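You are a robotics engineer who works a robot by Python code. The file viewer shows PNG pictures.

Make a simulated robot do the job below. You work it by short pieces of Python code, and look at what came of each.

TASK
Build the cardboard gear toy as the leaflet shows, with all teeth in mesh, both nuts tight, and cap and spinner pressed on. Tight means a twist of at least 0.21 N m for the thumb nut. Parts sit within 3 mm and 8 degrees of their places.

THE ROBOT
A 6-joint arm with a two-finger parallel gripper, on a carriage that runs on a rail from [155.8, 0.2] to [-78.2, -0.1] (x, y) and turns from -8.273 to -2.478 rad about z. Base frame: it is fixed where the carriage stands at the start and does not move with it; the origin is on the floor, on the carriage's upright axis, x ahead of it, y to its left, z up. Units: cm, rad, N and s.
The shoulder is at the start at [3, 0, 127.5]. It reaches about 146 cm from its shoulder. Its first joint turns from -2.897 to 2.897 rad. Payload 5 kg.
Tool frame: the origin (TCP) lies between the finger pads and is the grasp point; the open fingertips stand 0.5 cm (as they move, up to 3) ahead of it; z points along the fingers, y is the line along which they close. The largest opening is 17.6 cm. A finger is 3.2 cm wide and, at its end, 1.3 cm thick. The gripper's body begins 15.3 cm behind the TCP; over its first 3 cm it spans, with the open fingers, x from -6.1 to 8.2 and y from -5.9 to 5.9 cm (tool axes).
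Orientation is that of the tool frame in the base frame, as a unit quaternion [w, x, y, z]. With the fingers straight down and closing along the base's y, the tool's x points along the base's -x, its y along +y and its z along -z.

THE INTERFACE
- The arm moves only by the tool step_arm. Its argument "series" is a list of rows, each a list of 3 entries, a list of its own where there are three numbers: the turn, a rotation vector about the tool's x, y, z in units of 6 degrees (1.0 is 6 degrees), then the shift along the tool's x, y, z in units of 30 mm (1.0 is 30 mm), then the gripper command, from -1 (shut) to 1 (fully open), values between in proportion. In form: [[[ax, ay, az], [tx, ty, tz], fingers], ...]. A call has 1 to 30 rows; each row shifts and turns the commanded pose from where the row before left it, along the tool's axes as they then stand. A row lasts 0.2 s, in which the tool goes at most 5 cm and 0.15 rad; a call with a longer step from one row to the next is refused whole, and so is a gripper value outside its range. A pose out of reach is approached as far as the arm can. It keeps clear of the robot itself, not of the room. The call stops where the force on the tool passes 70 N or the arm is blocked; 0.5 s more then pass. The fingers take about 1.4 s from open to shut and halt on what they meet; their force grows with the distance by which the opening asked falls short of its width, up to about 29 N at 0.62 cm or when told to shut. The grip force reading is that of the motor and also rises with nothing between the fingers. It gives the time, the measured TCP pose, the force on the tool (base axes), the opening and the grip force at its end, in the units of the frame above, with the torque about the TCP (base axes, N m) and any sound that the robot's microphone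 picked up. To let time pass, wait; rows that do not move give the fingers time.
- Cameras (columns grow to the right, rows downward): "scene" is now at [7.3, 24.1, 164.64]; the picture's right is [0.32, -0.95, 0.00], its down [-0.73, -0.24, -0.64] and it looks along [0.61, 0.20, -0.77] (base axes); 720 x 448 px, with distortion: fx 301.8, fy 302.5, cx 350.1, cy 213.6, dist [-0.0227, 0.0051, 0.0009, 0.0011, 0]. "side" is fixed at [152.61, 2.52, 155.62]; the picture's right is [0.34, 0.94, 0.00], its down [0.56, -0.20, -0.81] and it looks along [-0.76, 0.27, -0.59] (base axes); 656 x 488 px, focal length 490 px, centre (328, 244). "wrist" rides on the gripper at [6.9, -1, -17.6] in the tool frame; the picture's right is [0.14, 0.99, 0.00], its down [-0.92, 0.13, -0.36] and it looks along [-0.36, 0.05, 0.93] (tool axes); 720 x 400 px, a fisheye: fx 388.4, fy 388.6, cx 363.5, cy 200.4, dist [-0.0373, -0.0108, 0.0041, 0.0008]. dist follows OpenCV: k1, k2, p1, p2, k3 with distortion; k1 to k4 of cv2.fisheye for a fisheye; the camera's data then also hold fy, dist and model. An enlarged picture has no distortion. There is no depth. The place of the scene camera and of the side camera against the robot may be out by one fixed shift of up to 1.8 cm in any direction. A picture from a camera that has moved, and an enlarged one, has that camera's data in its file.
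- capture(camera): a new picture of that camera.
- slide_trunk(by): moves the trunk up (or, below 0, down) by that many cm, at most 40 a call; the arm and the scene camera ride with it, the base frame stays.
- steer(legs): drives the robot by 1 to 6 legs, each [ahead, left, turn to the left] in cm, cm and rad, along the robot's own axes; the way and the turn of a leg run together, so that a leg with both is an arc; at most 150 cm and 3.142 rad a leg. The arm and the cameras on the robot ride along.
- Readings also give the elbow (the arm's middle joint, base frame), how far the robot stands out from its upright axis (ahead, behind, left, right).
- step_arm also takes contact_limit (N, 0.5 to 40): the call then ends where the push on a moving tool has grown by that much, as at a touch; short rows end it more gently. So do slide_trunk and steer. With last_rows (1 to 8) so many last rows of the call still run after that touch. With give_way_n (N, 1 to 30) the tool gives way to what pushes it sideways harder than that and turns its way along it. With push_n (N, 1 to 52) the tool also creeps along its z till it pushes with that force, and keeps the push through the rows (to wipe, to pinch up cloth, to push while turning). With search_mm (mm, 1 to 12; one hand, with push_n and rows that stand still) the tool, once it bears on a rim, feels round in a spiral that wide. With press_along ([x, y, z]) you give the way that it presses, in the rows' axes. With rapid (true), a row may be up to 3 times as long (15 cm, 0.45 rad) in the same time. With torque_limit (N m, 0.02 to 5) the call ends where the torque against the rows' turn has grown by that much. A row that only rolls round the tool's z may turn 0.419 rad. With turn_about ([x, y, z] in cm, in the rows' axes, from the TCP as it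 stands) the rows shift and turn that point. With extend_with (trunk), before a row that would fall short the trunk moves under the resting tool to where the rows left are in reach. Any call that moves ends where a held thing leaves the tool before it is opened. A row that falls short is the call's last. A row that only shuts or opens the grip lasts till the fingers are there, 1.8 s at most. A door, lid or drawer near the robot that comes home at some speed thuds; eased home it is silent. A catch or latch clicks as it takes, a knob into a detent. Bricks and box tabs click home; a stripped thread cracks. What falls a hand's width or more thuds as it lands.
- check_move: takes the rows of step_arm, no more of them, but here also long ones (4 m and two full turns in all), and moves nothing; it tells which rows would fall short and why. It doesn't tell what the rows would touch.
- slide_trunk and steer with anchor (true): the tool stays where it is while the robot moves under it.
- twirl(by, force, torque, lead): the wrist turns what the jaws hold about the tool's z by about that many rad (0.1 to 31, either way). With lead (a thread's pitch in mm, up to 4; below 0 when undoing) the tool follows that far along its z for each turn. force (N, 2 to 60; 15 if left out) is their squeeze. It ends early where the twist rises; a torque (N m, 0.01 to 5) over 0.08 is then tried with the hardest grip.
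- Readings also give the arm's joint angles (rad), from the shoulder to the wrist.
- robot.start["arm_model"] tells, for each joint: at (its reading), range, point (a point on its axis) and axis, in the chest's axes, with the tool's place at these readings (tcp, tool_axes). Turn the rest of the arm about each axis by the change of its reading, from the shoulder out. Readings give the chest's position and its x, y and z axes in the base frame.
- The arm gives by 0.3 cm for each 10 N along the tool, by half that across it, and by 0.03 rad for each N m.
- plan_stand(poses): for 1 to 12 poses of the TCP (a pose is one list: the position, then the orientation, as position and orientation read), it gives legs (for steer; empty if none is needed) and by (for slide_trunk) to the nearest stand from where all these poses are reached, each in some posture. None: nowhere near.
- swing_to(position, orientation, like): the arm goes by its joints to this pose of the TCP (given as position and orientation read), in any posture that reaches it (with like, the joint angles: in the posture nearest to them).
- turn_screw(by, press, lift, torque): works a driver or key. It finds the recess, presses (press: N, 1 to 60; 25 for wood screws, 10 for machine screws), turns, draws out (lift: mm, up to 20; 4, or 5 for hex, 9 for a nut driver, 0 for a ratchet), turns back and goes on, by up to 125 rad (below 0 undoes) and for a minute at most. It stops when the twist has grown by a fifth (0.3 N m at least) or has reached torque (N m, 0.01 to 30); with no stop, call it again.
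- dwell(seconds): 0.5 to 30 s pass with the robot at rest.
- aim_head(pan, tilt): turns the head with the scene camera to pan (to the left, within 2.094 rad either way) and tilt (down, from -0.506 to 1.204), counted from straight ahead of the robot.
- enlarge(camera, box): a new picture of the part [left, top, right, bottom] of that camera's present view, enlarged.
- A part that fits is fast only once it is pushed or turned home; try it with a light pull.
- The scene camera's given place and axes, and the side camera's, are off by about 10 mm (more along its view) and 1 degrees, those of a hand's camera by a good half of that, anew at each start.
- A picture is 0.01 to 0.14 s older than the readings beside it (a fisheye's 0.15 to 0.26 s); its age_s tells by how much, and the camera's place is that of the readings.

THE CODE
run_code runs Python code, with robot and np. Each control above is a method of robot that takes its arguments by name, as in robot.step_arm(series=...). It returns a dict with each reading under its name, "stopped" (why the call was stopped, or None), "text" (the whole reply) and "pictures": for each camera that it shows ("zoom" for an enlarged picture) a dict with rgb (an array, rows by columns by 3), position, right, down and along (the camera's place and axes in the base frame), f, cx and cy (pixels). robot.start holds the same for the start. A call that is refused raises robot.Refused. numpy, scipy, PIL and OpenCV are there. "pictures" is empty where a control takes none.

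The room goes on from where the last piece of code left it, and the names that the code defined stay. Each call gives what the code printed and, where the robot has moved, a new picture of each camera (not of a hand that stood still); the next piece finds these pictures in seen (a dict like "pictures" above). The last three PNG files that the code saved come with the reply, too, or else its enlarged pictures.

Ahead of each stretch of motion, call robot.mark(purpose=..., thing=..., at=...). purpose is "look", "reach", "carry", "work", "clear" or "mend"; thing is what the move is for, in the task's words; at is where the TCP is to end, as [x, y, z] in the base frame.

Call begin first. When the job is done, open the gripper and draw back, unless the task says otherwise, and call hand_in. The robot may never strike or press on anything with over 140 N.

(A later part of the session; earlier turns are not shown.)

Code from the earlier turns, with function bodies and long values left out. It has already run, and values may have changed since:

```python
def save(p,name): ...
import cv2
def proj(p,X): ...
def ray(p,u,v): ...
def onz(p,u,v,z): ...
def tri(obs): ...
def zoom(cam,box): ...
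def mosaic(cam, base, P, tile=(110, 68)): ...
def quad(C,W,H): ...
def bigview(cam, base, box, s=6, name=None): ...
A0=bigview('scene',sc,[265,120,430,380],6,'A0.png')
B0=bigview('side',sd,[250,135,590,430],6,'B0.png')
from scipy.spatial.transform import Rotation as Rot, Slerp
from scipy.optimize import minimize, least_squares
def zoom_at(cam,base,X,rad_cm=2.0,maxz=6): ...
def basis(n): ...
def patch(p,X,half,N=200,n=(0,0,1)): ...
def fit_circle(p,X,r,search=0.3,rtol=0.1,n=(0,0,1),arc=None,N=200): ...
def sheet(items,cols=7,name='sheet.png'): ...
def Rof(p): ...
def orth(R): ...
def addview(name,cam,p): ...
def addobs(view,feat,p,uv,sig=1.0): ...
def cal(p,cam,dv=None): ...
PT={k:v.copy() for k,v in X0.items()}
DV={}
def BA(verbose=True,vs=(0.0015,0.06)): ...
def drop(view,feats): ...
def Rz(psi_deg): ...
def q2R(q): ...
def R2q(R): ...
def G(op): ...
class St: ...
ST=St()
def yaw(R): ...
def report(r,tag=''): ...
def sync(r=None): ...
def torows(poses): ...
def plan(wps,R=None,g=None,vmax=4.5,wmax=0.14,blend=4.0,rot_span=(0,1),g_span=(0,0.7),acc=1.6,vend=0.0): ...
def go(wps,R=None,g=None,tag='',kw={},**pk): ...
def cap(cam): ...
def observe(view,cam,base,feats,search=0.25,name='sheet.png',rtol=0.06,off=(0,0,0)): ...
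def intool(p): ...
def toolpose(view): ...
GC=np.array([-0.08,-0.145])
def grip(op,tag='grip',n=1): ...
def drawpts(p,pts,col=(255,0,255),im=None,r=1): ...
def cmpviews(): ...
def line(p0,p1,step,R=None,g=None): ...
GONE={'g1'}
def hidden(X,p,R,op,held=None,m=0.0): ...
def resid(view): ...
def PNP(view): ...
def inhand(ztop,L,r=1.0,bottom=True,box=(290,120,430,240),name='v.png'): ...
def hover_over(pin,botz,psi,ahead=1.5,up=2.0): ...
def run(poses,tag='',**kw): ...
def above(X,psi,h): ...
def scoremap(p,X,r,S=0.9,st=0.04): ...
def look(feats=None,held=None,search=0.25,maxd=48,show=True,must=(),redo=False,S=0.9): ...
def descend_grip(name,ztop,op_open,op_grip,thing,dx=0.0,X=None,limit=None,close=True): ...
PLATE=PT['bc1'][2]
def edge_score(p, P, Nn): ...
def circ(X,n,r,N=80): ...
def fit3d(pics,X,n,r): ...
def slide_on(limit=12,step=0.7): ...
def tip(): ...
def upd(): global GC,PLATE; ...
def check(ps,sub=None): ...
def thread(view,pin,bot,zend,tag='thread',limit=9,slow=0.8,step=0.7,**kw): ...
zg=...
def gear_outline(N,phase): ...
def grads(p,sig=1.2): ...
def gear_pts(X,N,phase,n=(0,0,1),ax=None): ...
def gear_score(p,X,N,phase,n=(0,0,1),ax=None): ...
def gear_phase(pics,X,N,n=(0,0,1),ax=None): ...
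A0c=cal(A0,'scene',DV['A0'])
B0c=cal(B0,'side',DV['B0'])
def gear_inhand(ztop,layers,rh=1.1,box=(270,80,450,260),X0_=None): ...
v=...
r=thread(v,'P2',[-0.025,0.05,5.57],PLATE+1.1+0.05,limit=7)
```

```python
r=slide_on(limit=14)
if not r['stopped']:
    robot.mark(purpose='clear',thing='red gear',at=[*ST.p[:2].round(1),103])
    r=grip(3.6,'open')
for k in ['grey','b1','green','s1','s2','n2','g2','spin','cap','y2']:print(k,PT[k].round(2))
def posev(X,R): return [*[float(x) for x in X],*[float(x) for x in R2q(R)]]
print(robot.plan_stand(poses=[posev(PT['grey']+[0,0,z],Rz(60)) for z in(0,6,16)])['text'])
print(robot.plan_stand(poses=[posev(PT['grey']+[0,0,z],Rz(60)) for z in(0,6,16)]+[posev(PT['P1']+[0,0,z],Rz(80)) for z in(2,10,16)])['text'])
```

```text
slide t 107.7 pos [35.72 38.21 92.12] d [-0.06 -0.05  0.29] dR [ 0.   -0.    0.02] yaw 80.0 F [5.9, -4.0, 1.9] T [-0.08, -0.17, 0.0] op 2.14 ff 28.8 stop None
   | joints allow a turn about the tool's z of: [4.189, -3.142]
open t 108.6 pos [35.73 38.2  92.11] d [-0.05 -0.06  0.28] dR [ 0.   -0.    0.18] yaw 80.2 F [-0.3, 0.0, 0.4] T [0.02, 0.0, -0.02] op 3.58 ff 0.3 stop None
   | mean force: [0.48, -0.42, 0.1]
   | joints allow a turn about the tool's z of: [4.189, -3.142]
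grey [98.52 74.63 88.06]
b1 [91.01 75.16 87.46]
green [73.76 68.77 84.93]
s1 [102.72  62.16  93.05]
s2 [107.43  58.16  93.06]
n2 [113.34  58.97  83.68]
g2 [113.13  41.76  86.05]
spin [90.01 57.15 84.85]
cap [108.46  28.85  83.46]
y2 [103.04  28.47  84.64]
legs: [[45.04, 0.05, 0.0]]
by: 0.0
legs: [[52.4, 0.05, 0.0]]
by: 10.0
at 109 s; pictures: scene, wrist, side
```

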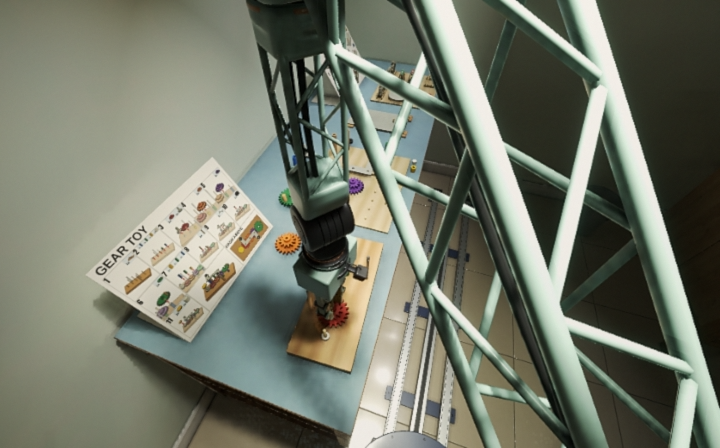

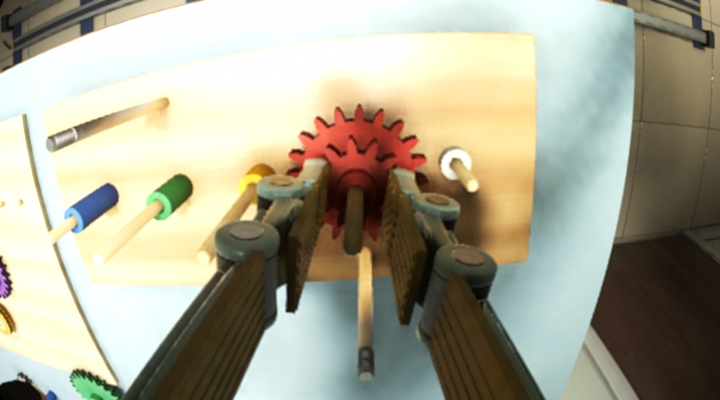

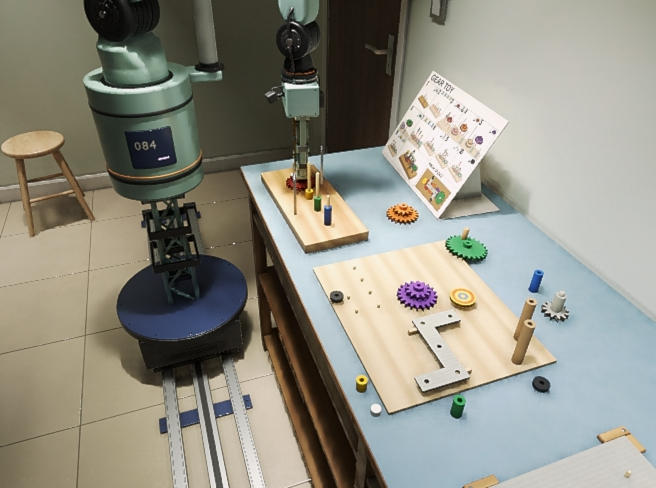

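```python
BASE=np.array([0.,0.])
def steer(dx,tag='steer'):
    r0=np.array(ST.r['robot x, y, heading'],float)
    r=robot.steer(legs=[[dx,0,0]]);r1=np.array(r['robot x, y, heading'],float)
    dh=r1[2]-r0[2];M=Rot.from_rotvec([0,0,dh]).as_matrix()
    ST.p=M@(ST.p-[r0[0],r0[1],0])+[r1[0],r1[1],0];ST.R=M@ST.R
    report(r,tag);print('base',r0,r1,r['chest position']);return r
zb=zoom_at('side',cal(cap('side'),'side'),PT['grey']-[0,0,3],4.0);save(zb,'b.png')
hv=above(PT['grey'],65,6.0)
robot.mark(purpose='reach',thing='grey gear',at=[*hv[:2].round(1),87.5])
h2=hv-[26,0,0]
ps=plan([[ST.p[0],ST.p[1],104],[h2[0]-3,h2[1]-4,103],h2],Rz(65),G(4.0),blend=4,rot_span=(0.25,0.9),g_span=(0.3,0.8));ck=check(ps);print(ck)
if 'every row' in ck:
    r=run(ps,'to grey');r=steer(26)
    v=look()
    zg=cal(zoom_at('wrist',cal(ST.W,'wrist',DV[v]),PT['grey']-[0,0,2],3.0),'wrist',DV[v]);save(zg,'a.png')
```

```text
every row is in reach
to grey t 112.7 pos [72.26 74.81 94.45] d [-0.3   0.27  0.39] dR [-0.15  0.45  0.09] yaw 65.1 F [0.0, 0.4, -0.4] T [0.02, 0.01, 0.01] op 3.96 ff 0.1 stop None
   | joints allow a turn about the tool's z of: [3.316, -2.618]
steer t 114.8 pos [98.59 74.86 94.41] d [-0.6   0.49  0.35] dR [0.13 0.22 0.15] yaw 65.1 F [-0.5, 0.0, 0.9] T [-0.01, 0.03, 0.02] op 3.96 ff 0.1 stop None
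base [-0.07  -0.06  -0.002] [ 2.649e+01 -1.600e-01 -3.000e-03] [26.27, 0.02, 127.52]
W17 n 2 vs cmd [-0.66  0.43  0.19] [0.16 0.1  0.03] vs read [-0.06 -0.07 -0.16] res mm {'b1': 0.0, 'n2': 0.0} GC [-0.07  0.07]
at 115 s; pictures: scene, wrist, side, b.png, sheet.png, a.png
```

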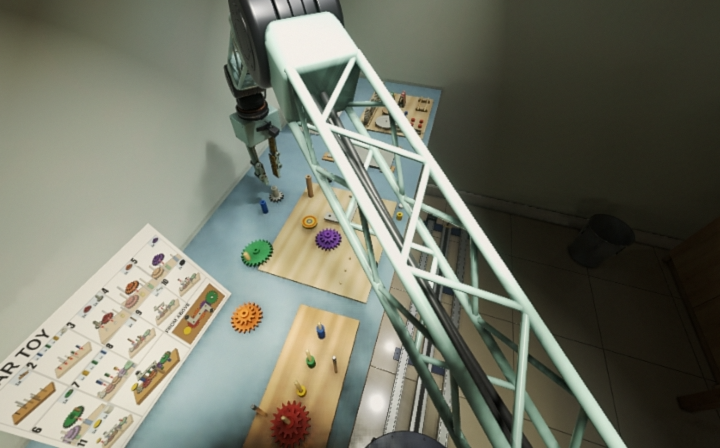

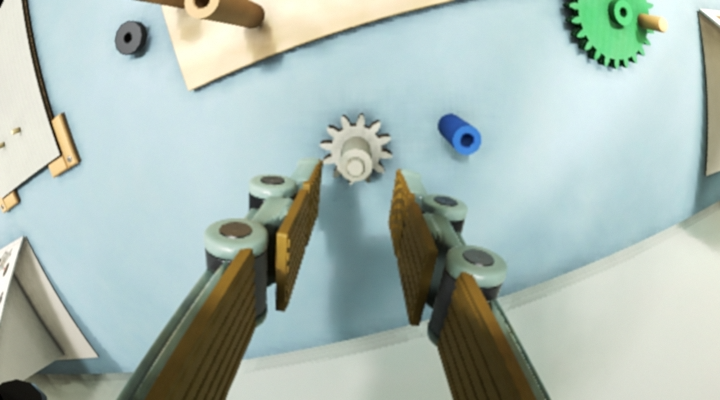

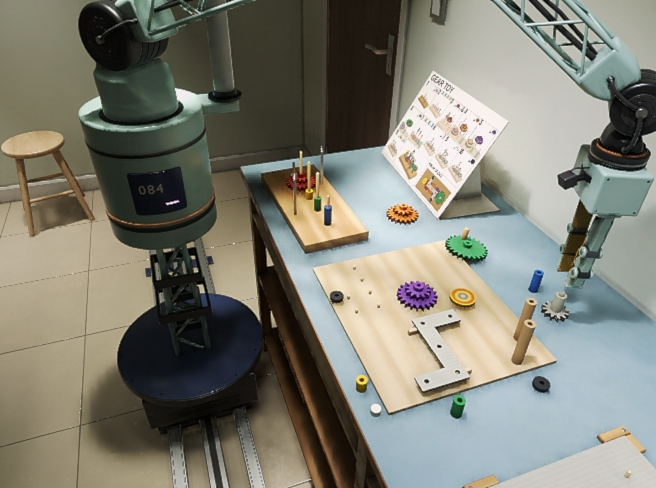

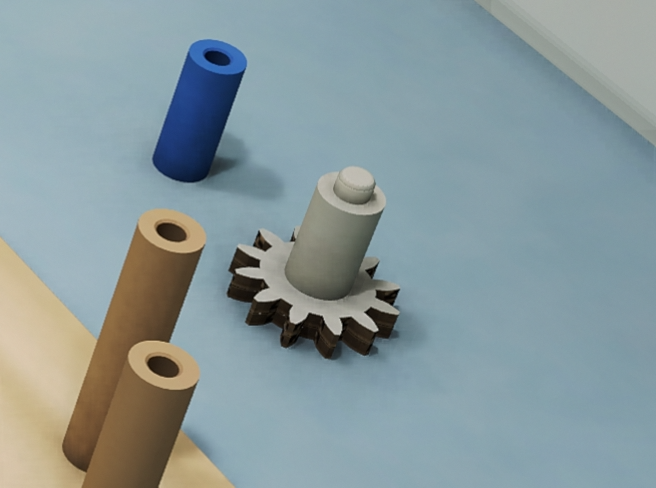

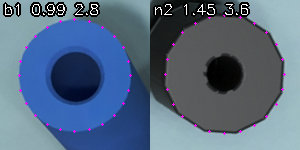

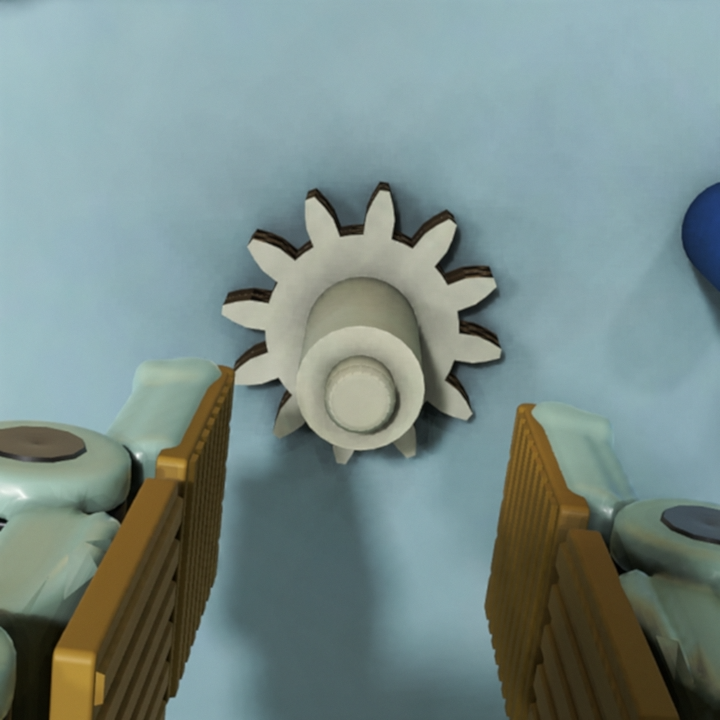

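```python
ST.p=h2+[26.33,0.04,0];ST.R=Rz(65)
def steer(dx,tag='steer'):
    c0=np.array(ST.r['chest position'],float)
    r=robot.steer(legs=[[dx,0,0]]);c1=np.array(r['chest position'],float)
    ST.p=ST.p+[c1[0]-c0[0],0,0]
    report(r,tag);print('base',r['robot x, y, heading'],r['chest position']);return r
zbc=cal(zb,'side',DV['B0'])
def fit_up(pics,X,r):
    f=lambda x:-np.mean([edge_score(p,*circ(x[:3],[0,0,1],x[3])) for p in pics]);x0=np.r_[X,r];best=None;rng=np.random.default_rng(1)
    for i in range(6):
        y=x0+(rng.normal(size=4)*[.05,.05,.08,.02] if i else 0)
        s=minimize(f,y,method='Nelder-Mead',options=dict(xatol=1e-3,fatol=1e-4,initial_simplex=np.vstack([y,y+np.eye(4)*0.04])))
        if best is None or s.fun<best.fun:best=s
    return best.x[:3],best.x[3],-best.fun
X,e=tri([(zg,360,388),(zbc,350,193)]);print(X,e)
GS,rs,s=fit_up([zg,zbc],X,1.15);print('shoulder',GS,rs,s)
X,e=tri([(zg,359,400),(zbc,356,177)]);print('peg top',X,e)
print([(round(dz,2),*np.round(gear_phase([zg,zbc],GS-[0,0,dz],12)[:2],2)) for dz in np.arange(3.5,4.4,0.1)])
print(PT['b1'],PT['g2'],PT['y2'],PT['n2'])
```

```text
[98.54112821 74.59389026 87.45684723] [0.0, 0.0]
shoulder [98.54799709 74.60167495 87.48045714] 1.095756651046499 2.512894039894715
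peg top [98.54220171 74.58264962 88.18990303] [0.01, 0.01]
[(np.float64(3.5), np.float64(0.01), np.float64(1.61)), (np.float64(3.6), np.float64(0.02), np.float64(1.71)), (np.float64(3.7), np.float64(0.08), np.float64(1.74)), (np.float64(3.8), np.float64(0.05), np.float64(1.91)), (np.float64(3.9), np.float64(0.05), np.float64(2.65)), (np.float64(4.0), np.float64(0.05), np.float64(3.33)), (np.float64(4.1), np.float64(0.05), np.float64(3.03)), (np.float64(4.2), np.float64(0.05), np.float64(2.32)), (np.float64(4.3), np.float64(0.08), np.float64(2.0)), (np.float64(4.4), np.float64(0.02), np.float64(2.1))]
[91.01800227 75.13737342 87.46508784] [113.12353601  41.74176715  86.06081519] [103.02964307  28.45940534  84.65105611] [113.33212994  58.95329117  83.68326835]
at 115 s; pictures: none, as the robot has not moved
```

```python
TH=np.arctan2(PT['P5'][1]-PT['P1'][1],PT['P5'][0]-PT['P1'][0]);print(np.degrees(TH))
def onpin(pin,h): return np.array([PT[pin][0],PT[pin][1],PLATE+h])
def fixedzoom(cam,X,rad):
    b=cap(cam);dv=DV['B0'] if cam=='side' else None
    return cal(zoom_at(cam,cal(b,cam,dv),X,rad),cam,dv)
def phase_fit(pics,X,N,free=0.25):
    out=[]
    for p in pics:
        best=None
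        for dx in np.arange(-free,free+0.01,0.125):
            for dy in np.arange(-free,free+0.01,0.125):
                ph,s,md=gear_phase([p],X+[dx,dy,0],N)
                if best is None or s>best[0]:best=(s,dx,dy,ph,md)
        x0=np.array(best[1:4]);o=minimize(lambda x:-gear_score(p,X+[x[0],x[1],0],N,x[2]),x0,method='Nelder-Mead',options=dict(initial_simplex=x0+np.vstack([np.zeros(3),np.diag([.04,.04,.01])]),xatol=1e-3,fatol=1e-4))
        out.append((o.x[2]%(2*np.pi/N),o.x[:2].round(2),round(-o.fun,2),round(best[4],2)))
    return out
zs=fixedzoom('scene',onpin('P2',2.4),5);zd=fixedzoom('side',onpin('P2',2.4),5)
o=phase_fit([zs,zd],onpin('P2',2.4),20);print([(np.degrees(a[0]).round(1),a[1:]) for a in o])
o2=phase_fit([zs,zd],onpin('P2',3.8),12);print([(np.degrees(a[0]).round(1),a[1:]) for a in o2])
def mesh_phase(N,Nn,phn,dirn):
    # world phase for a gear of N teeth whose neighbour (Nn teeth, world phase phn) lies in direction dirn
    return (dirn+(np.pi-Nn*(phn-(dirn+np.pi)))/N)%(2*np.pi/N)
def psi_for(N,want,ph_tool,near):
    # world phase = psi+pi-ph_tool
    psi=np.degrees(want-np.pi+ph_tool);per=360/N
    return psi+per*np.round((near-psi)/per)
PHR=o[0][0]
p,R=toolpose(v);ph_tool=np.radians(yaw(R))+np.pi-0.05
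psi=psi_for(12,mesh_phase(12,20,PHR,TH),ph_tool,80);print('psi',psi)
r=descend_grip('grey',0.5,3.8,1.6,'grey gear',X=GS)
```

```text
2.5104412811593932
[(np.float64(13.1), (array([-0.09, -0.05]), np.float64(2.56), np.float64(1.22))), (np.float64(13.3), (array([ 0.05, -0.08]), np.float64(2.79), np.float64(1.91)))]
[(np.float64(4.1), (array([-0.09, -0.05]), np.float64(2.69), np.float64(1.05))), (np.float64(3.2), (array([ 0.05, -0.03]), np.float64(2.2), np.float64(1.59)))]
psi 91.98570449788481
descend [ 0.05 -0.28 -6.27]
down t 116.4 pos [98.64 74.56 88.12] d [-0.29  0.26  0.33] dR [0.01 0.41 0.09] yaw 65.1 F [0.0, 0.3, -0.1] T [-0.04, 0.02, 0.0] op 3.85 ff 0.2 stop None
   | joints allow a turn about the tool's z of: [3.316, -2.618]
grip t 117.6 pos [98.63 74.56 88.13] d [-0.3   0.26  0.34] dR [0.01 0.41 0.09] yaw 65.1 F [0.5, 0.2, 0.2] T [0.02, 0.0, -0.01] op 2.16 ff 22.2 stop None
   | mean force: [-0.13, -0.07, 0.19]
   | joints allow a turn about the tool's z of: [3.316, -2.618]
at 118 s; pictures: scene, wrist, side, 371_zoom.png, 373_zoom.png
```

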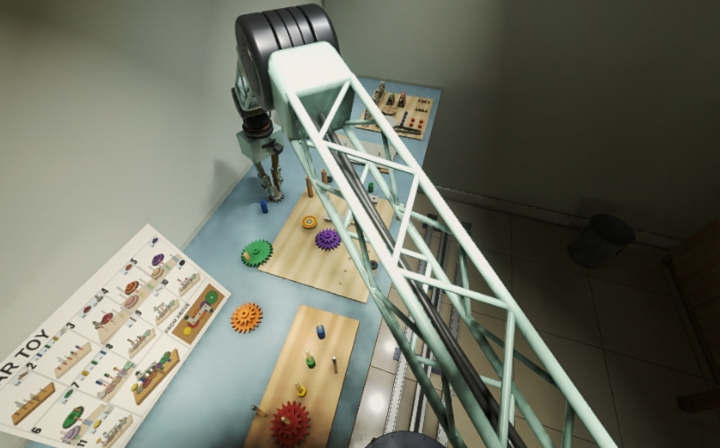

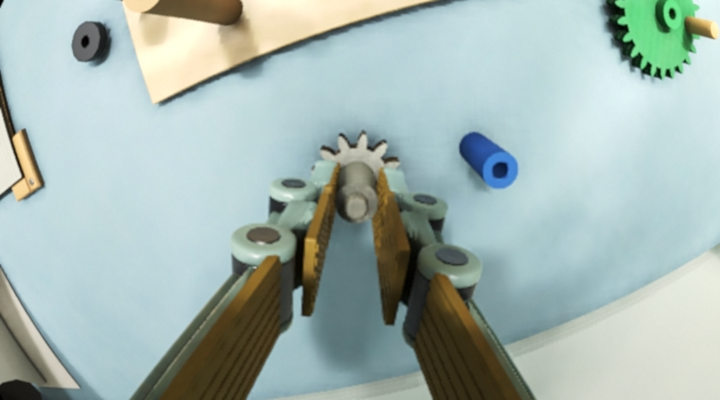

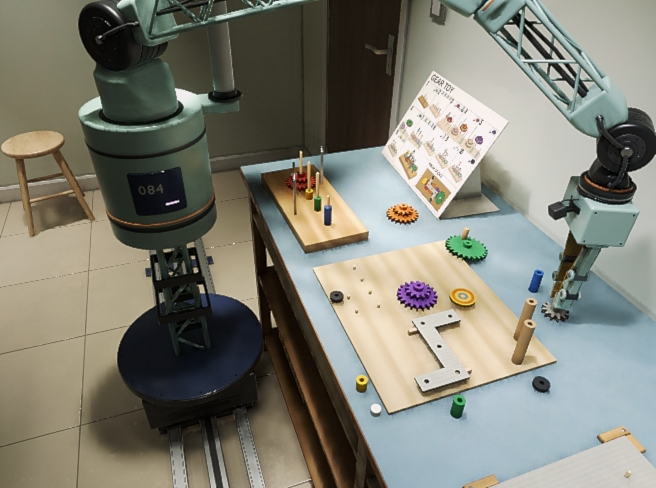

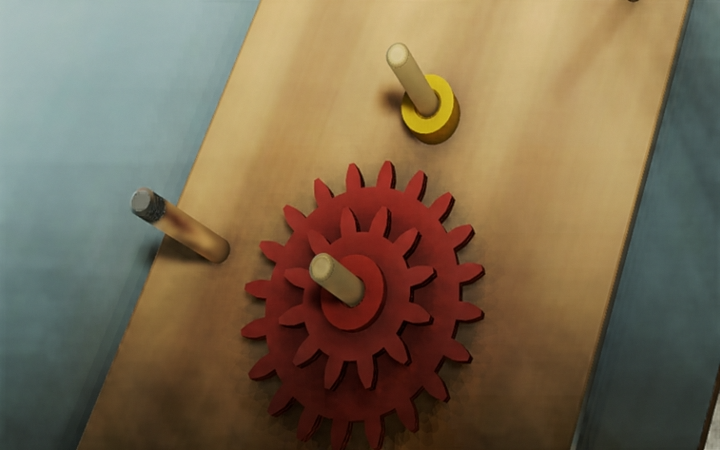

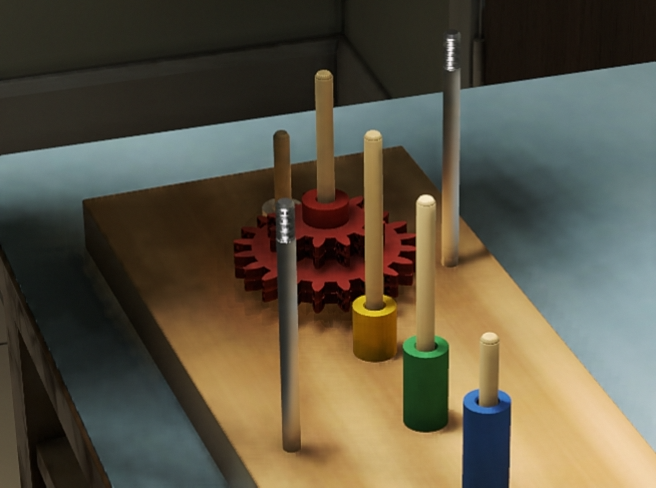

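```python
hov=hover_over('P1',5.82,psi,ahead=0,up=1.5);dx=-30.0
robot.mark(purpose='carry',thing='grey gear',at=[*PT['P1'][:2].round(1),92.1])
h2=np.array([hov[0]-dx,hov[1],105.5])
ps=plan([[ST.p[0]-0.5,ST.p[1]-0.5,104],h2],Rz(psi),blend=7,rot_span=(0.2,0.95));ck=check(ps+[(h2-[0,0,z],Rz(psi),ST.g) for z in (8,13.5)]);print(ck)
if 'every row' in ck:
    r=run(ps,'carry');r=steer(dx)
    r=go([hov],tag='hover',vmax=2.5,acc=1.0)
    v=look(held=(2.8,4.5,5.8));Xc,lay=gear_inhand(0.5,[(12,4.02)])
    p,R=toolpose(v);print(R.T@(PT['P1']-p))
    zw_=cal(zoom_at('wrist',cal(ST.W,'wrist',DV[v]),onpin('P2',2.4),5),'wrist',DV[v])
    o=phase_fit([zw_],onpin('P2',2.4),20,0.0);print(np.degrees(o[0][0]),o[0][1:])
    print('psi now',psi_for(12,mesh_phase(12,20,o[0][0],TH),lay[0][2],yaw(R)),yaw(R))
```

```text
would fall short: row 16, 17, 18 (row 16: the arm would meet the robot's body; short by 0.9 cm and 0.0 rad; another posture of the arm reaches the last pose; with extend_with the robot looks for a place from which the rows are in reach)
at 118 s; pictures: scene, wrist, side
```

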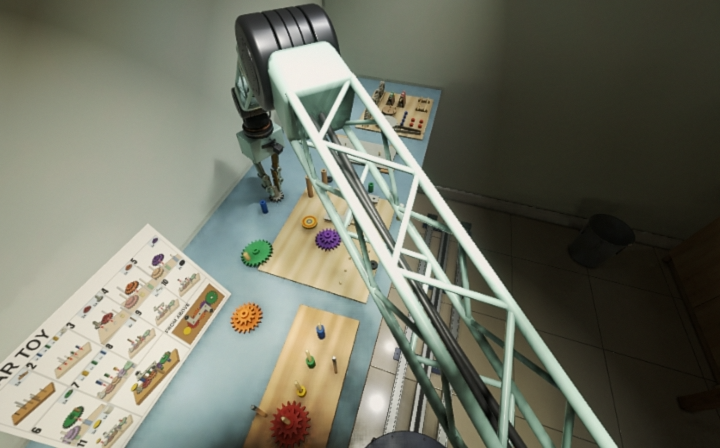

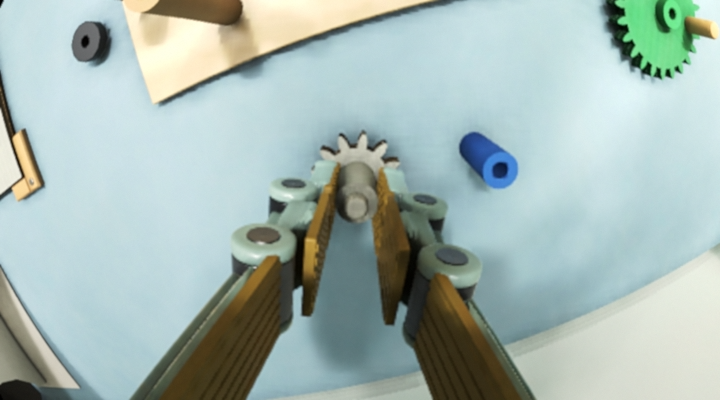

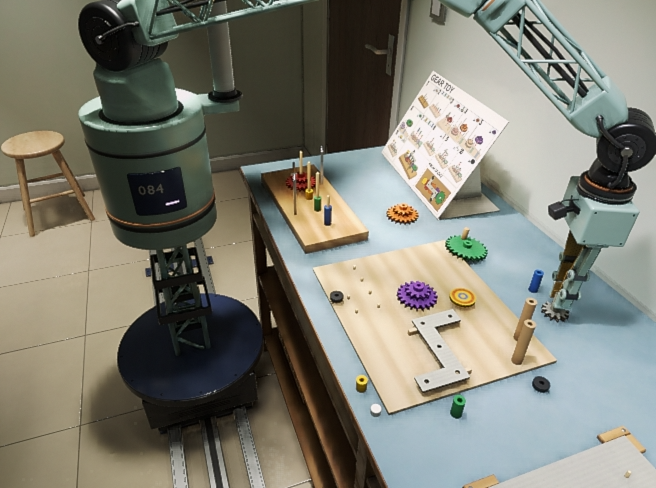

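```python
for dx in(-32.,-34.,-36.):
    h2=np.array([hov[0]-dx,hov[1],105.2])
    ps=plan([[ST.p[0]-0.5,ST.p[1]-0.5,104],h2],Rz(psi),blend=7,rot_span=(0.2,0.95));ck=check(ps+[(h2-[0,0,z],Rz(psi),ST.g) for z in (8,13.5)]);print(dx,ck)
    if 'every row' in ck:break
if 'every row' in ck:
    r=run(ps,'carry');r=steer(dx)
    r=go([hov],tag='hover',vmax=2.5,acc=1.0)
    v=look(held=(2.8,4.5,5.8));Xc,lay=gear_inhand(0.5,[(12,4.02)])
    p,R=toolpose(v);print(R.T@(PT['P1']-p))
    zw_=cal(zoom_at('wrist',cal(ST.W,'wrist',DV[v]),onpin('P2',2.4),5),'wrist',DV[v])
    o=phase_fit([zw_],onpin('P2',2.4),20,0.0);print(np.degrees(o[0][0]),o[0][1:])
    print('psi now',psi_for(12,mesh_phase(12,20,o[0][0],TH),lay[0][2],yaw(R)),yaw(R))
```

```text
-32.0 would fall short: row 16, 17 (row 16: the arm would meet the robot's body; short by 0.6 cm and 0.0 rad; another posture of the arm reaches the last pose; with extend_with the robot looks for a place from which the rows are in reach)
-34.0 every row is in reach
carry t 121.5 pos [ 63.14  38.09 105.6 ] d [-0.28  0.34  0.4 ] dR [ 0.08 -0.08  0.12] yaw 92.1 F [0.5, 0.6, 0.1] T [-0.03, 0.03, 0.01] op 2.16 ff 22.4 stop None
   | joints allow a turn about the tool's z of: [3.84, -2.269]
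steer t 123.9 pos [ 29.6   37.86 105.48] d [0.02 0.11 0.28] dR [ 0.16  0.33 -0.53] yaw 91.5 F [0.5, 1.0, 0.4] T [-0.03, 0.02, -0.01] op 2.16 ff 21.9 stop None
base [-7.58, -0.18, -0.012] [-7.65, 0.1, 127.51]
hover t 125.6 pos [29.34 37.89 97.86] d [-0.08  0.14  0.39] dR [ 0.16  0.16 -0.36] yaw 91.6 F [-0.1, -0.4, -0.4] T [0.01, -0.03, 0.01] op 2.16 ff 22.6 stop None
   | joints allow a turn about the tool's z of: [3.84, -2.269]
W18 n 5 vs cmd [-0.02  0.01  0.09] [ 0.04  0.17 -0.45] vs read [ 0.06 -0.13 -0.3 ] res mm {'P2': 0.4, 'P3': 0.2, 'P4': 0.2, 'P5': 0.1, 'B2': 0.0} GC [-0.07  0.06]
hub [0.042 0.05  0.5  ] 1.09 2.7
12 centre [0.015 0.028 4.52 ] phase(tool) 0.03 2.17 1.19
[-0.04632061  0.0281244   7.39459366]
13.040551115600223 (array([-0.  , -0.05]), np.float64(2.72), np.float64(1.52))
psi now 91.70182830408919 91.53075675655386
at 126 s; pictures: scene, wrist, side, sheet.png, v.png
```

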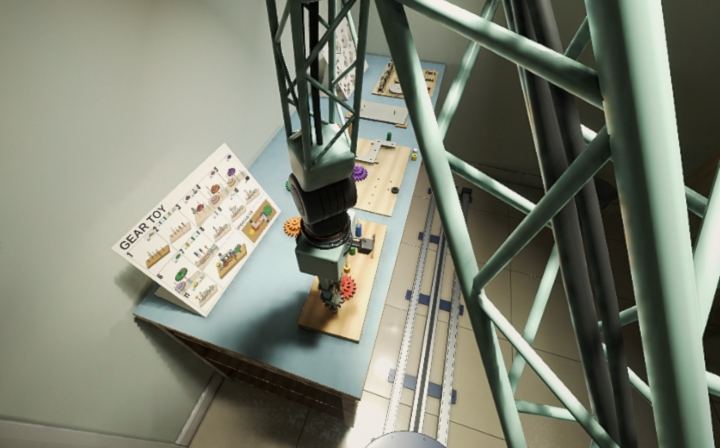

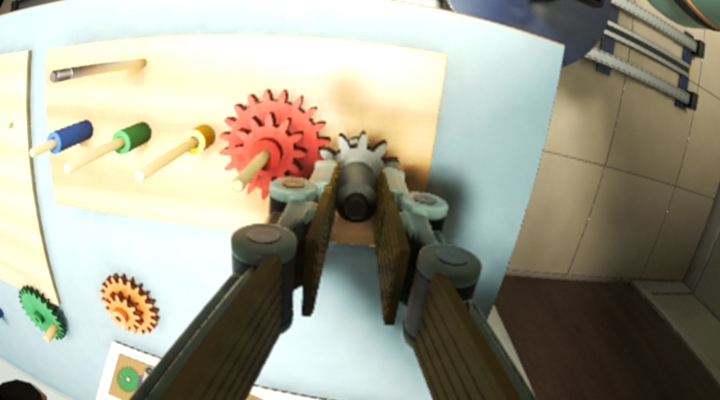

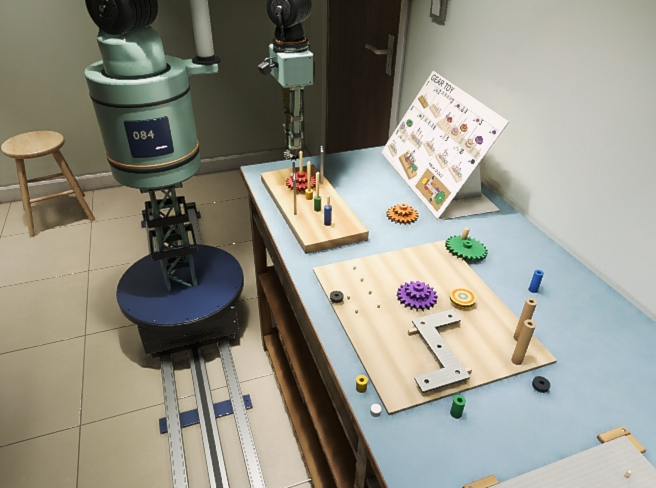

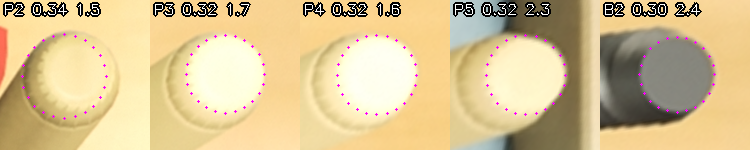

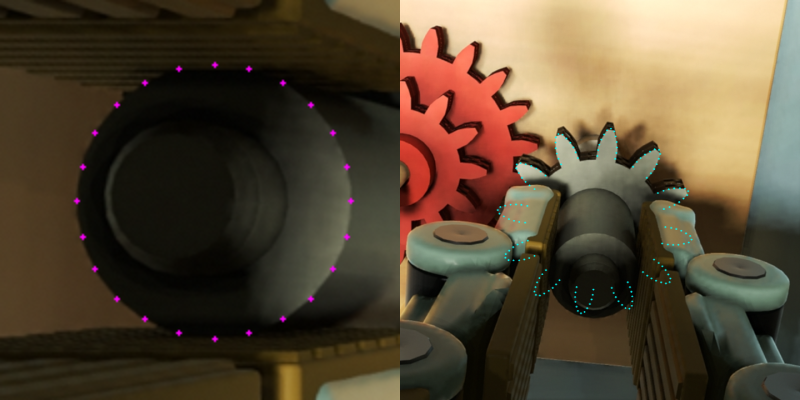

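```python
robot.mark(purpose='carry',thing='grey gear',at=[*PT['P1'][:2].round(1),92.1])
r=thread(v,'P1',[0.0,0.03,5.87],PLATE+1.1+0.05,limit=10,step=0.5)
```

```text
shift [-0.    0.05 -1.52] rows 16 end [29.41 37.8  92.06]
thread t 129.4 pos [29.31 37.94 92.49] d [-0.1   0.14  0.43] dR [-0.16  0.16 -0.36] yaw 91.6 F [0.0, 0.7, -1.0] T [-0.01, 0.02, 0.01] op 2.16 ff 22.0 stop None
   | joints allow a turn about the tool's z of: [6.283, 0.0]
at 129 s; pictures: scene, wrist, side
```

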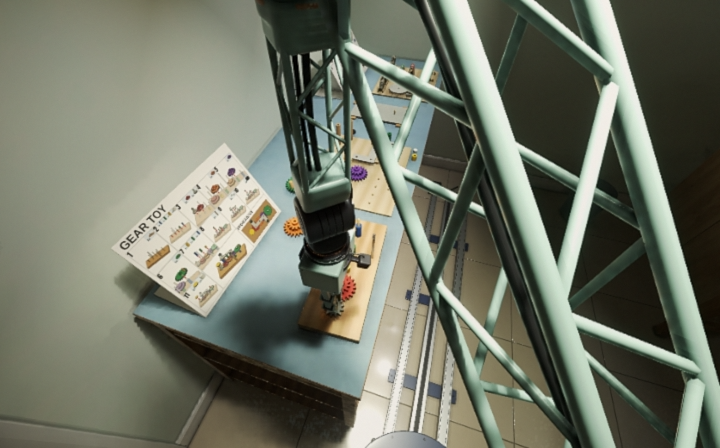

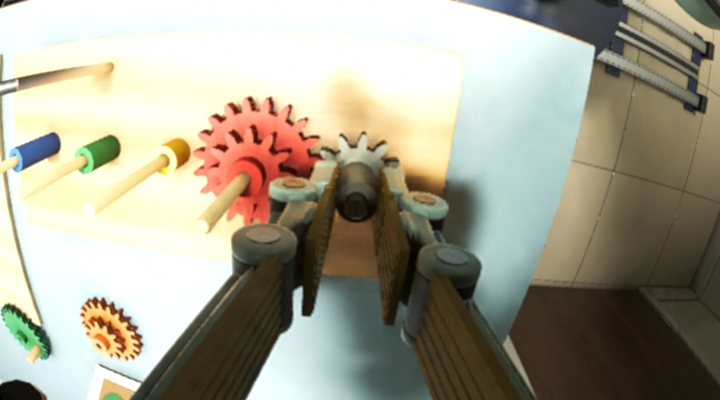

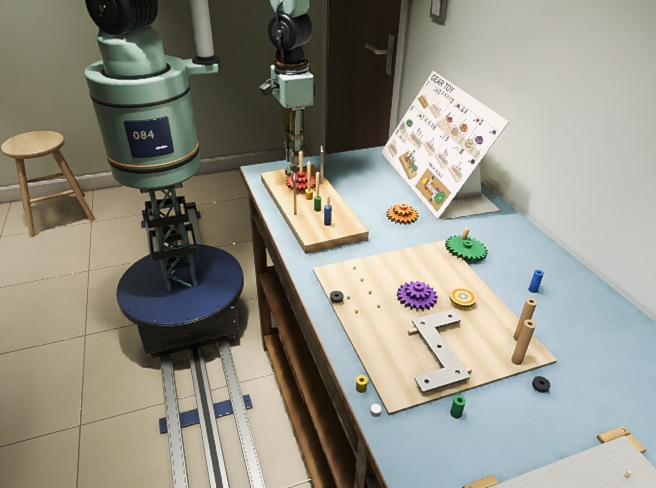

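```python
robot.mark(purpose='clear',thing='grey gear',at=[*ST.p[:2].round(1),102])
r=grip(3.4,'open')
hv=above(PT['orange'],80,6.0)
robot.mark(purpose='reach',thing='orange gear',at=[*hv[:2].round(1),87.7])
ps=plan([[ST.p[0],ST.p[1],103],[hv[0]-3,hv[1]-3,102.5],hv],Rz(80),G(3.8),blend=3,rot_span=(0.3,0.9),g_span=(0.3,0.8));ck=check(ps);print(ck)
if 'every row' in ck:
    r=run(ps,'to orange');v=look(must=['orange'])
    zg=cal(zoom_at('wrist',cal(ST.W,'wrist',DV[v]),PT['orange']-[0,0,2],4.0),'wrist',DV[v])
    oo=phase_fit([zg],PT['orange']-[0,0,2.42],20,0.0);print('orange',np.degrees(oo[0][0]),oo[0][1:])
    zs=fixedzoom('scene',onpin('P2',2.4)-[2,0,0],6);zd=fixedzoom('side',onpin('P2',2.4),5)
    for nm,pin,h,N in(('red20','P2',2.4,20),('red12','P2',3.8,12),('grey','P1',2.4,12)):
        o=phase_fit([zs,zd],onpin(pin,h),N);print(nm,[(np.degrees(a[0]).round(1),a[1:]) for a in o])
    save(zs,'a.png')
```

```text
open t 129.9 pos [29.32 37.95 92.51] d [-0.09  0.15  0.45] dR [-0.16  0.16 -0.36] yaw 91.6 F [-0.1, 0.0, -0.5] T [0.03, 0.0, 0.05] op 3.35 ff 0.1 stop None
   | mean force: [0.15, 0.13, -0.11]
   | joints allow a turn about the tool's z of: [0.175, 0.0]
every row is in reach
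to orange t 133.2 pos [54.42 60.79 92.37] d [ 0.04 -0.13  0.53] dR [-0.02  0.73 -0.23] yaw 79.8 F [-0.7, -0.2, 0.6] T [0.02, -0.01, -0.02] op 3.76 ff 0.2 stop None
   | joints allow a turn about the tool's z of: [3.491, -2.269]
W19 n 1 vs cmd [ 0.03 -0.2   0.34] [-0.11  0.78 -0.25] vs read [-0.   -0.08 -0.19] res mm {'orange': 0.0} GC [-0.08  0.07]
orange 2.4352596796838717 (array([0.02, 0.  ]), np.float64(2.79), np.float64(1.23))
red20 [(np.float64(13.1), (array([-0.1 , -0.03]), np.float64(3.49), np.float64(1.92))), (np.float64(13.3), (array([ 0.06, -0.08]), np.float64(3.56), np.float64(2.42)))]
red12 [(np.float64(4.1), (array([-0.09, -0.03]), np.float64(3.37), np.float64(1.82))), (np.float64(3.8), (array([ 0.07, -0.06]), np.float64(2.67), np.float64(1.91)))]
grey [(np.float64(28.9), (array([-0.05,  0.  ]), np.float64(4.15), np.float64(1.99))), (np.float64(29.0), (array([ 0.12, -0.04]), np.float64(2.6), np.float64(2.01)))]
at 133 s; pictures: scene, wrist, side, sheet.png, a.png
```

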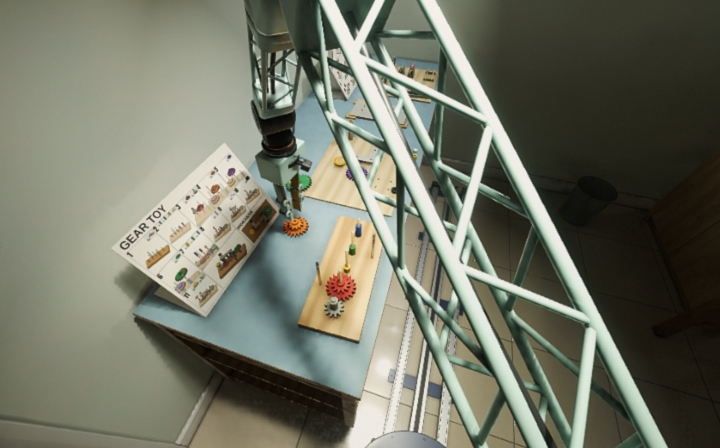

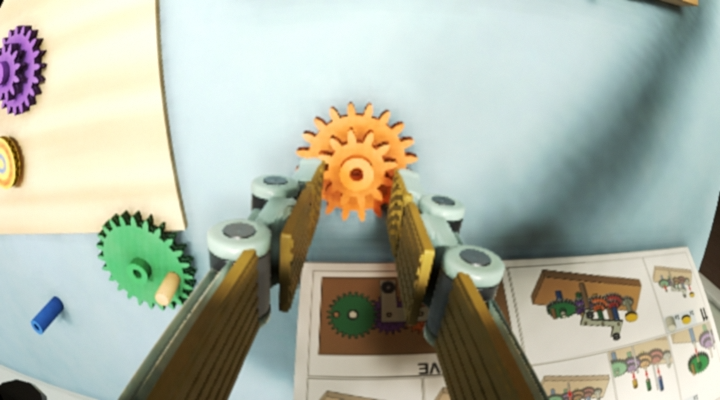

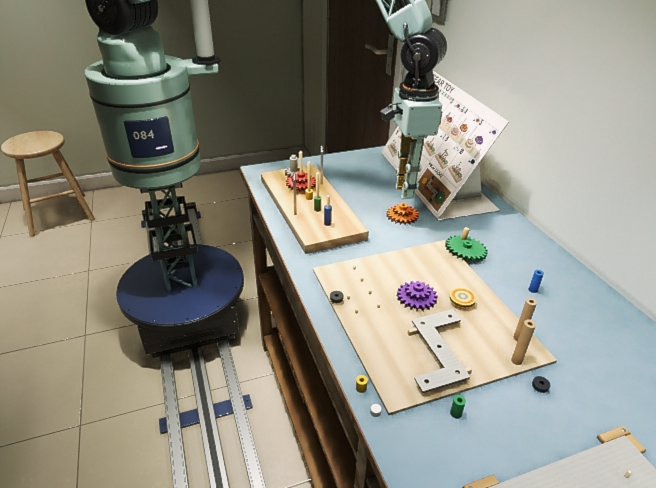

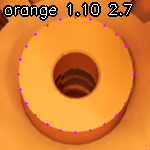

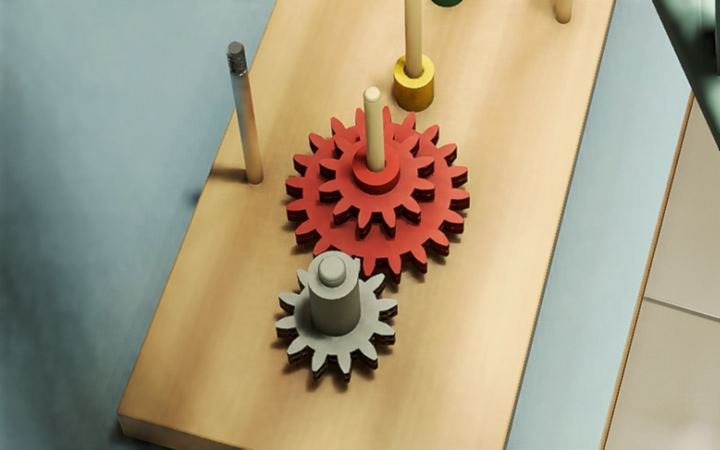

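```python
ST.p=ST.p+[0,0,0.2]
p,R=toolpose(v);ph_tool=np.radians(yaw(R))+np.pi-oo[0][0]
psi=psi_for(20,mesh_phase(20,12,np.radians(4.0),TH+np.pi),ph_tool,80);print('psi',psi)
r=descend_grip('orange',1.87,3.6,0,'orange gear',limit=3)
if not r['stopped']:
    hov=hover_over('P3',5.57,psi+0.3,ahead=0,up=1.5)
    robot.mark(purpose='carry',thing='orange gear',at=[*PT['P3'][:2].round(1),93.2])
    ps=plan([[ST.p[0],ST.p[1],106.5],[hov[0],hov[1],107],hov],Rz(psi+0.3),blend=5,rot_span=(0.2,0.85));ck=check(ps);print(ck,hov)
    if 'every row' in ck:
        r=run(ps,'carry');v=look(held=(4.4,2.8,5.6));Xc,lay=gear_inhand(1.87,[(12,1.0),(20,2.4)])
        p,R=toolpose(v);print(R.T@(PT['P3']-p))
        print('psi now',psi_for(20,mesh_phase(20,12,np.radians(4.0),TH+np.pi),lay[1][2],yaw(R)),yaw(R))
```

```text
psi 87.92880068901772
descend [ 0.01  0.21 -4.47]
down t 135.9 pos [54.28 60.97 87.74] d [-0.12 -0.16  0.17] dR [ 0.12  0.4  -0.23] yaw 79.8 F [-0.2, -0.1, 0.3] T [0.0, 0.0, 0.04] op 3.59 ff 0.0 stop None
   | joints allow a turn about the tool's z of: [3.491, -2.269]
grip t 136.7 pos [54.35 60.99 87.66] d [-0.05 -0.14  0.09] dR [ 0.12  0.4  -0.23] yaw 79.8 F [-0.1, -1.0, 0.3] T [-0.03, -0.01, 0.03] op 2.14 ff 28.6 stop None
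   | mean force: [-0.08, -0.05, 0.15]
   | joints allow a turn about the tool's z of: [3.491, -2.269]
every row is in reach [ 42.25265398  38.31249564 103.18994256]
carry t 139.8 pos [ 42.12  38.27 103.62] d [-0.13 -0.04  0.43] dR [ 0.01  0.32 -0.66] yaw 87.6 F [0.1, 0.1, 0.4] T [0.01, -0.02, -0.01] op 2.14 ff 28.6 stop None
   | joints allow a turn about the tool's z of: [3.84, -2.094]
W20 n 3 vs cmd [ 0.03 -0.22  0.39] [-0.03  0.48 -0.76] vs read [ 0.16 -0.18 -0.04] res mm {'P2': 0.2, 'P5': 0.3, 'B2': 0.0} GC [-0.07  0.08]
hub [-0.094  0.073  1.87 ] 1.101 2.4
12 centre [-0.08   0.068  2.87 ] phase(tool) 0.248 1.91 1.08
20 centre [-0.07   0.061  4.27 ] phase(tool) 0.092 2.54 1.12
[-0.31215547  0.06851315  7.46727951]
psi now 87.88999946350225 87.47132824713808
at 140 s; pictures: scene, wrist, side, sheet.png, v.png
```

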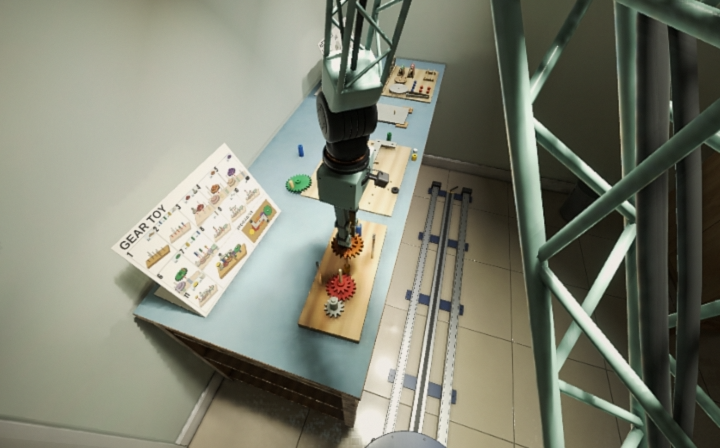

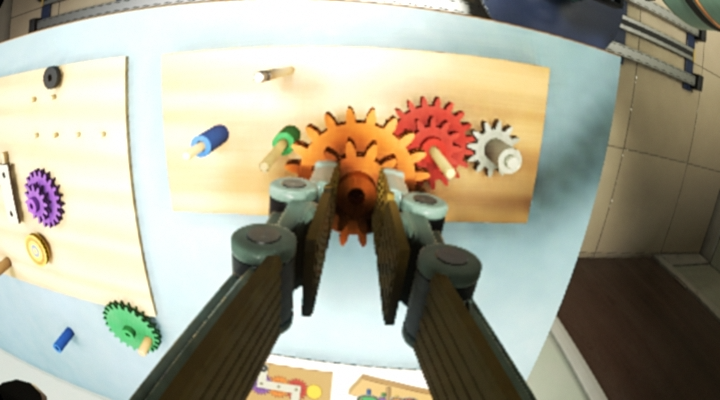

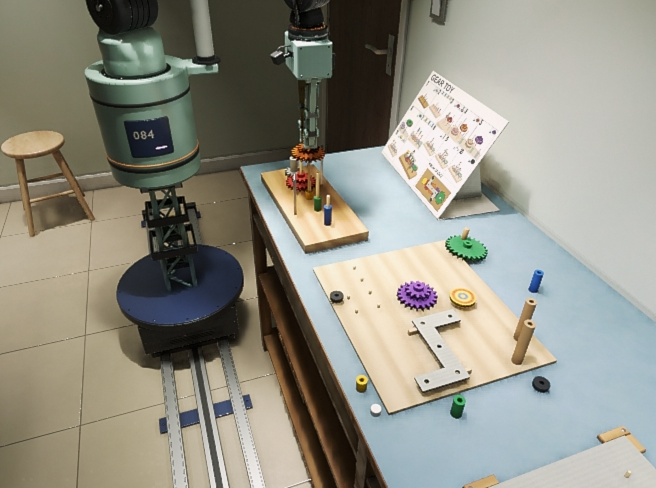

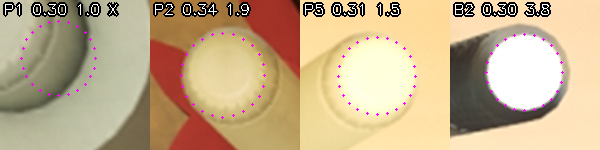

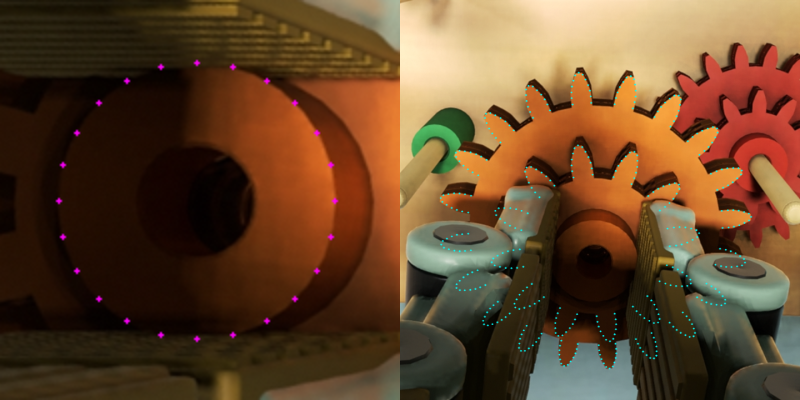

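```python
GONE.add('P1')
ST.R=Rot.from_rotvec(np.radians([0,0.25,-0.55])).as_matrix()@ST.R
def thread(view,pin,bot,zend,tag='thread',limit=12,slow=0.8,step=0.7,Rn=None,slow_end=0.5,**kw):
    p,R=toolpose(view);T=PT[pin] if isinstance(pin,str) else pin
    Rn=ST.R if Rn is None else Rn
    B=p+(Rn@ST.R.T@R)@np.asarray(bot);off=ST.p-B
    a=T+off+[0,0,0.9];b=T+off+[0,0,0.2];c=T+off+[0,0,-slow];e=np.array([T[0],T[1],zend])+off
    ps=line(ST.p,a,0.4,Rn)+line(a,b,0.35,Rn)+line(b,c,0.25,Rn)
    if e[2]<c[2]-slow_end-0.3: ps+=line(c,e+[0,0,slow_end],step,Rn)+line(e+[0,0,slow_end],e,0.3,Rn)
    elif e[2]<c[2]: ps+=line(c,e,0.3,Rn)
    print('shift',(T-B).round(2),'rows',len(ps),'end',e.round(2))
    ST.goal=e;ST.entry=(T+off)[2];r=run(ps,tag,contact_limit=limit,**kw)
    return r
robot.mark(purpose='carry',thing='orange gear',at=[*PT['P3'][:2].round(1),93.2])
r=thread(v,'P3',[-0.06,0.06,5.57],PLATE+2.5+0.05,Rn=Rz(88.0),slow_end=1.6,step=0.8)
```

```text
shift [-0.04  0.25 -1.9 ] rows 23 end [42.22 38.56 92.85]
thread t 145.5 pos [42.04 38.36 93.01] d [-0.18 -0.2   0.16] dR [ 0.08 -0.08  0.06] yaw 88.1 F [2.9, -3.8, 4.5] T [-0.04, -0.01, 0.0] op 2.14 ff 28.8 stop None
   | joints allow a turn about the tool's z of: [3.84, -2.094]
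at 146 s; pictures: scene, wrist, side
```

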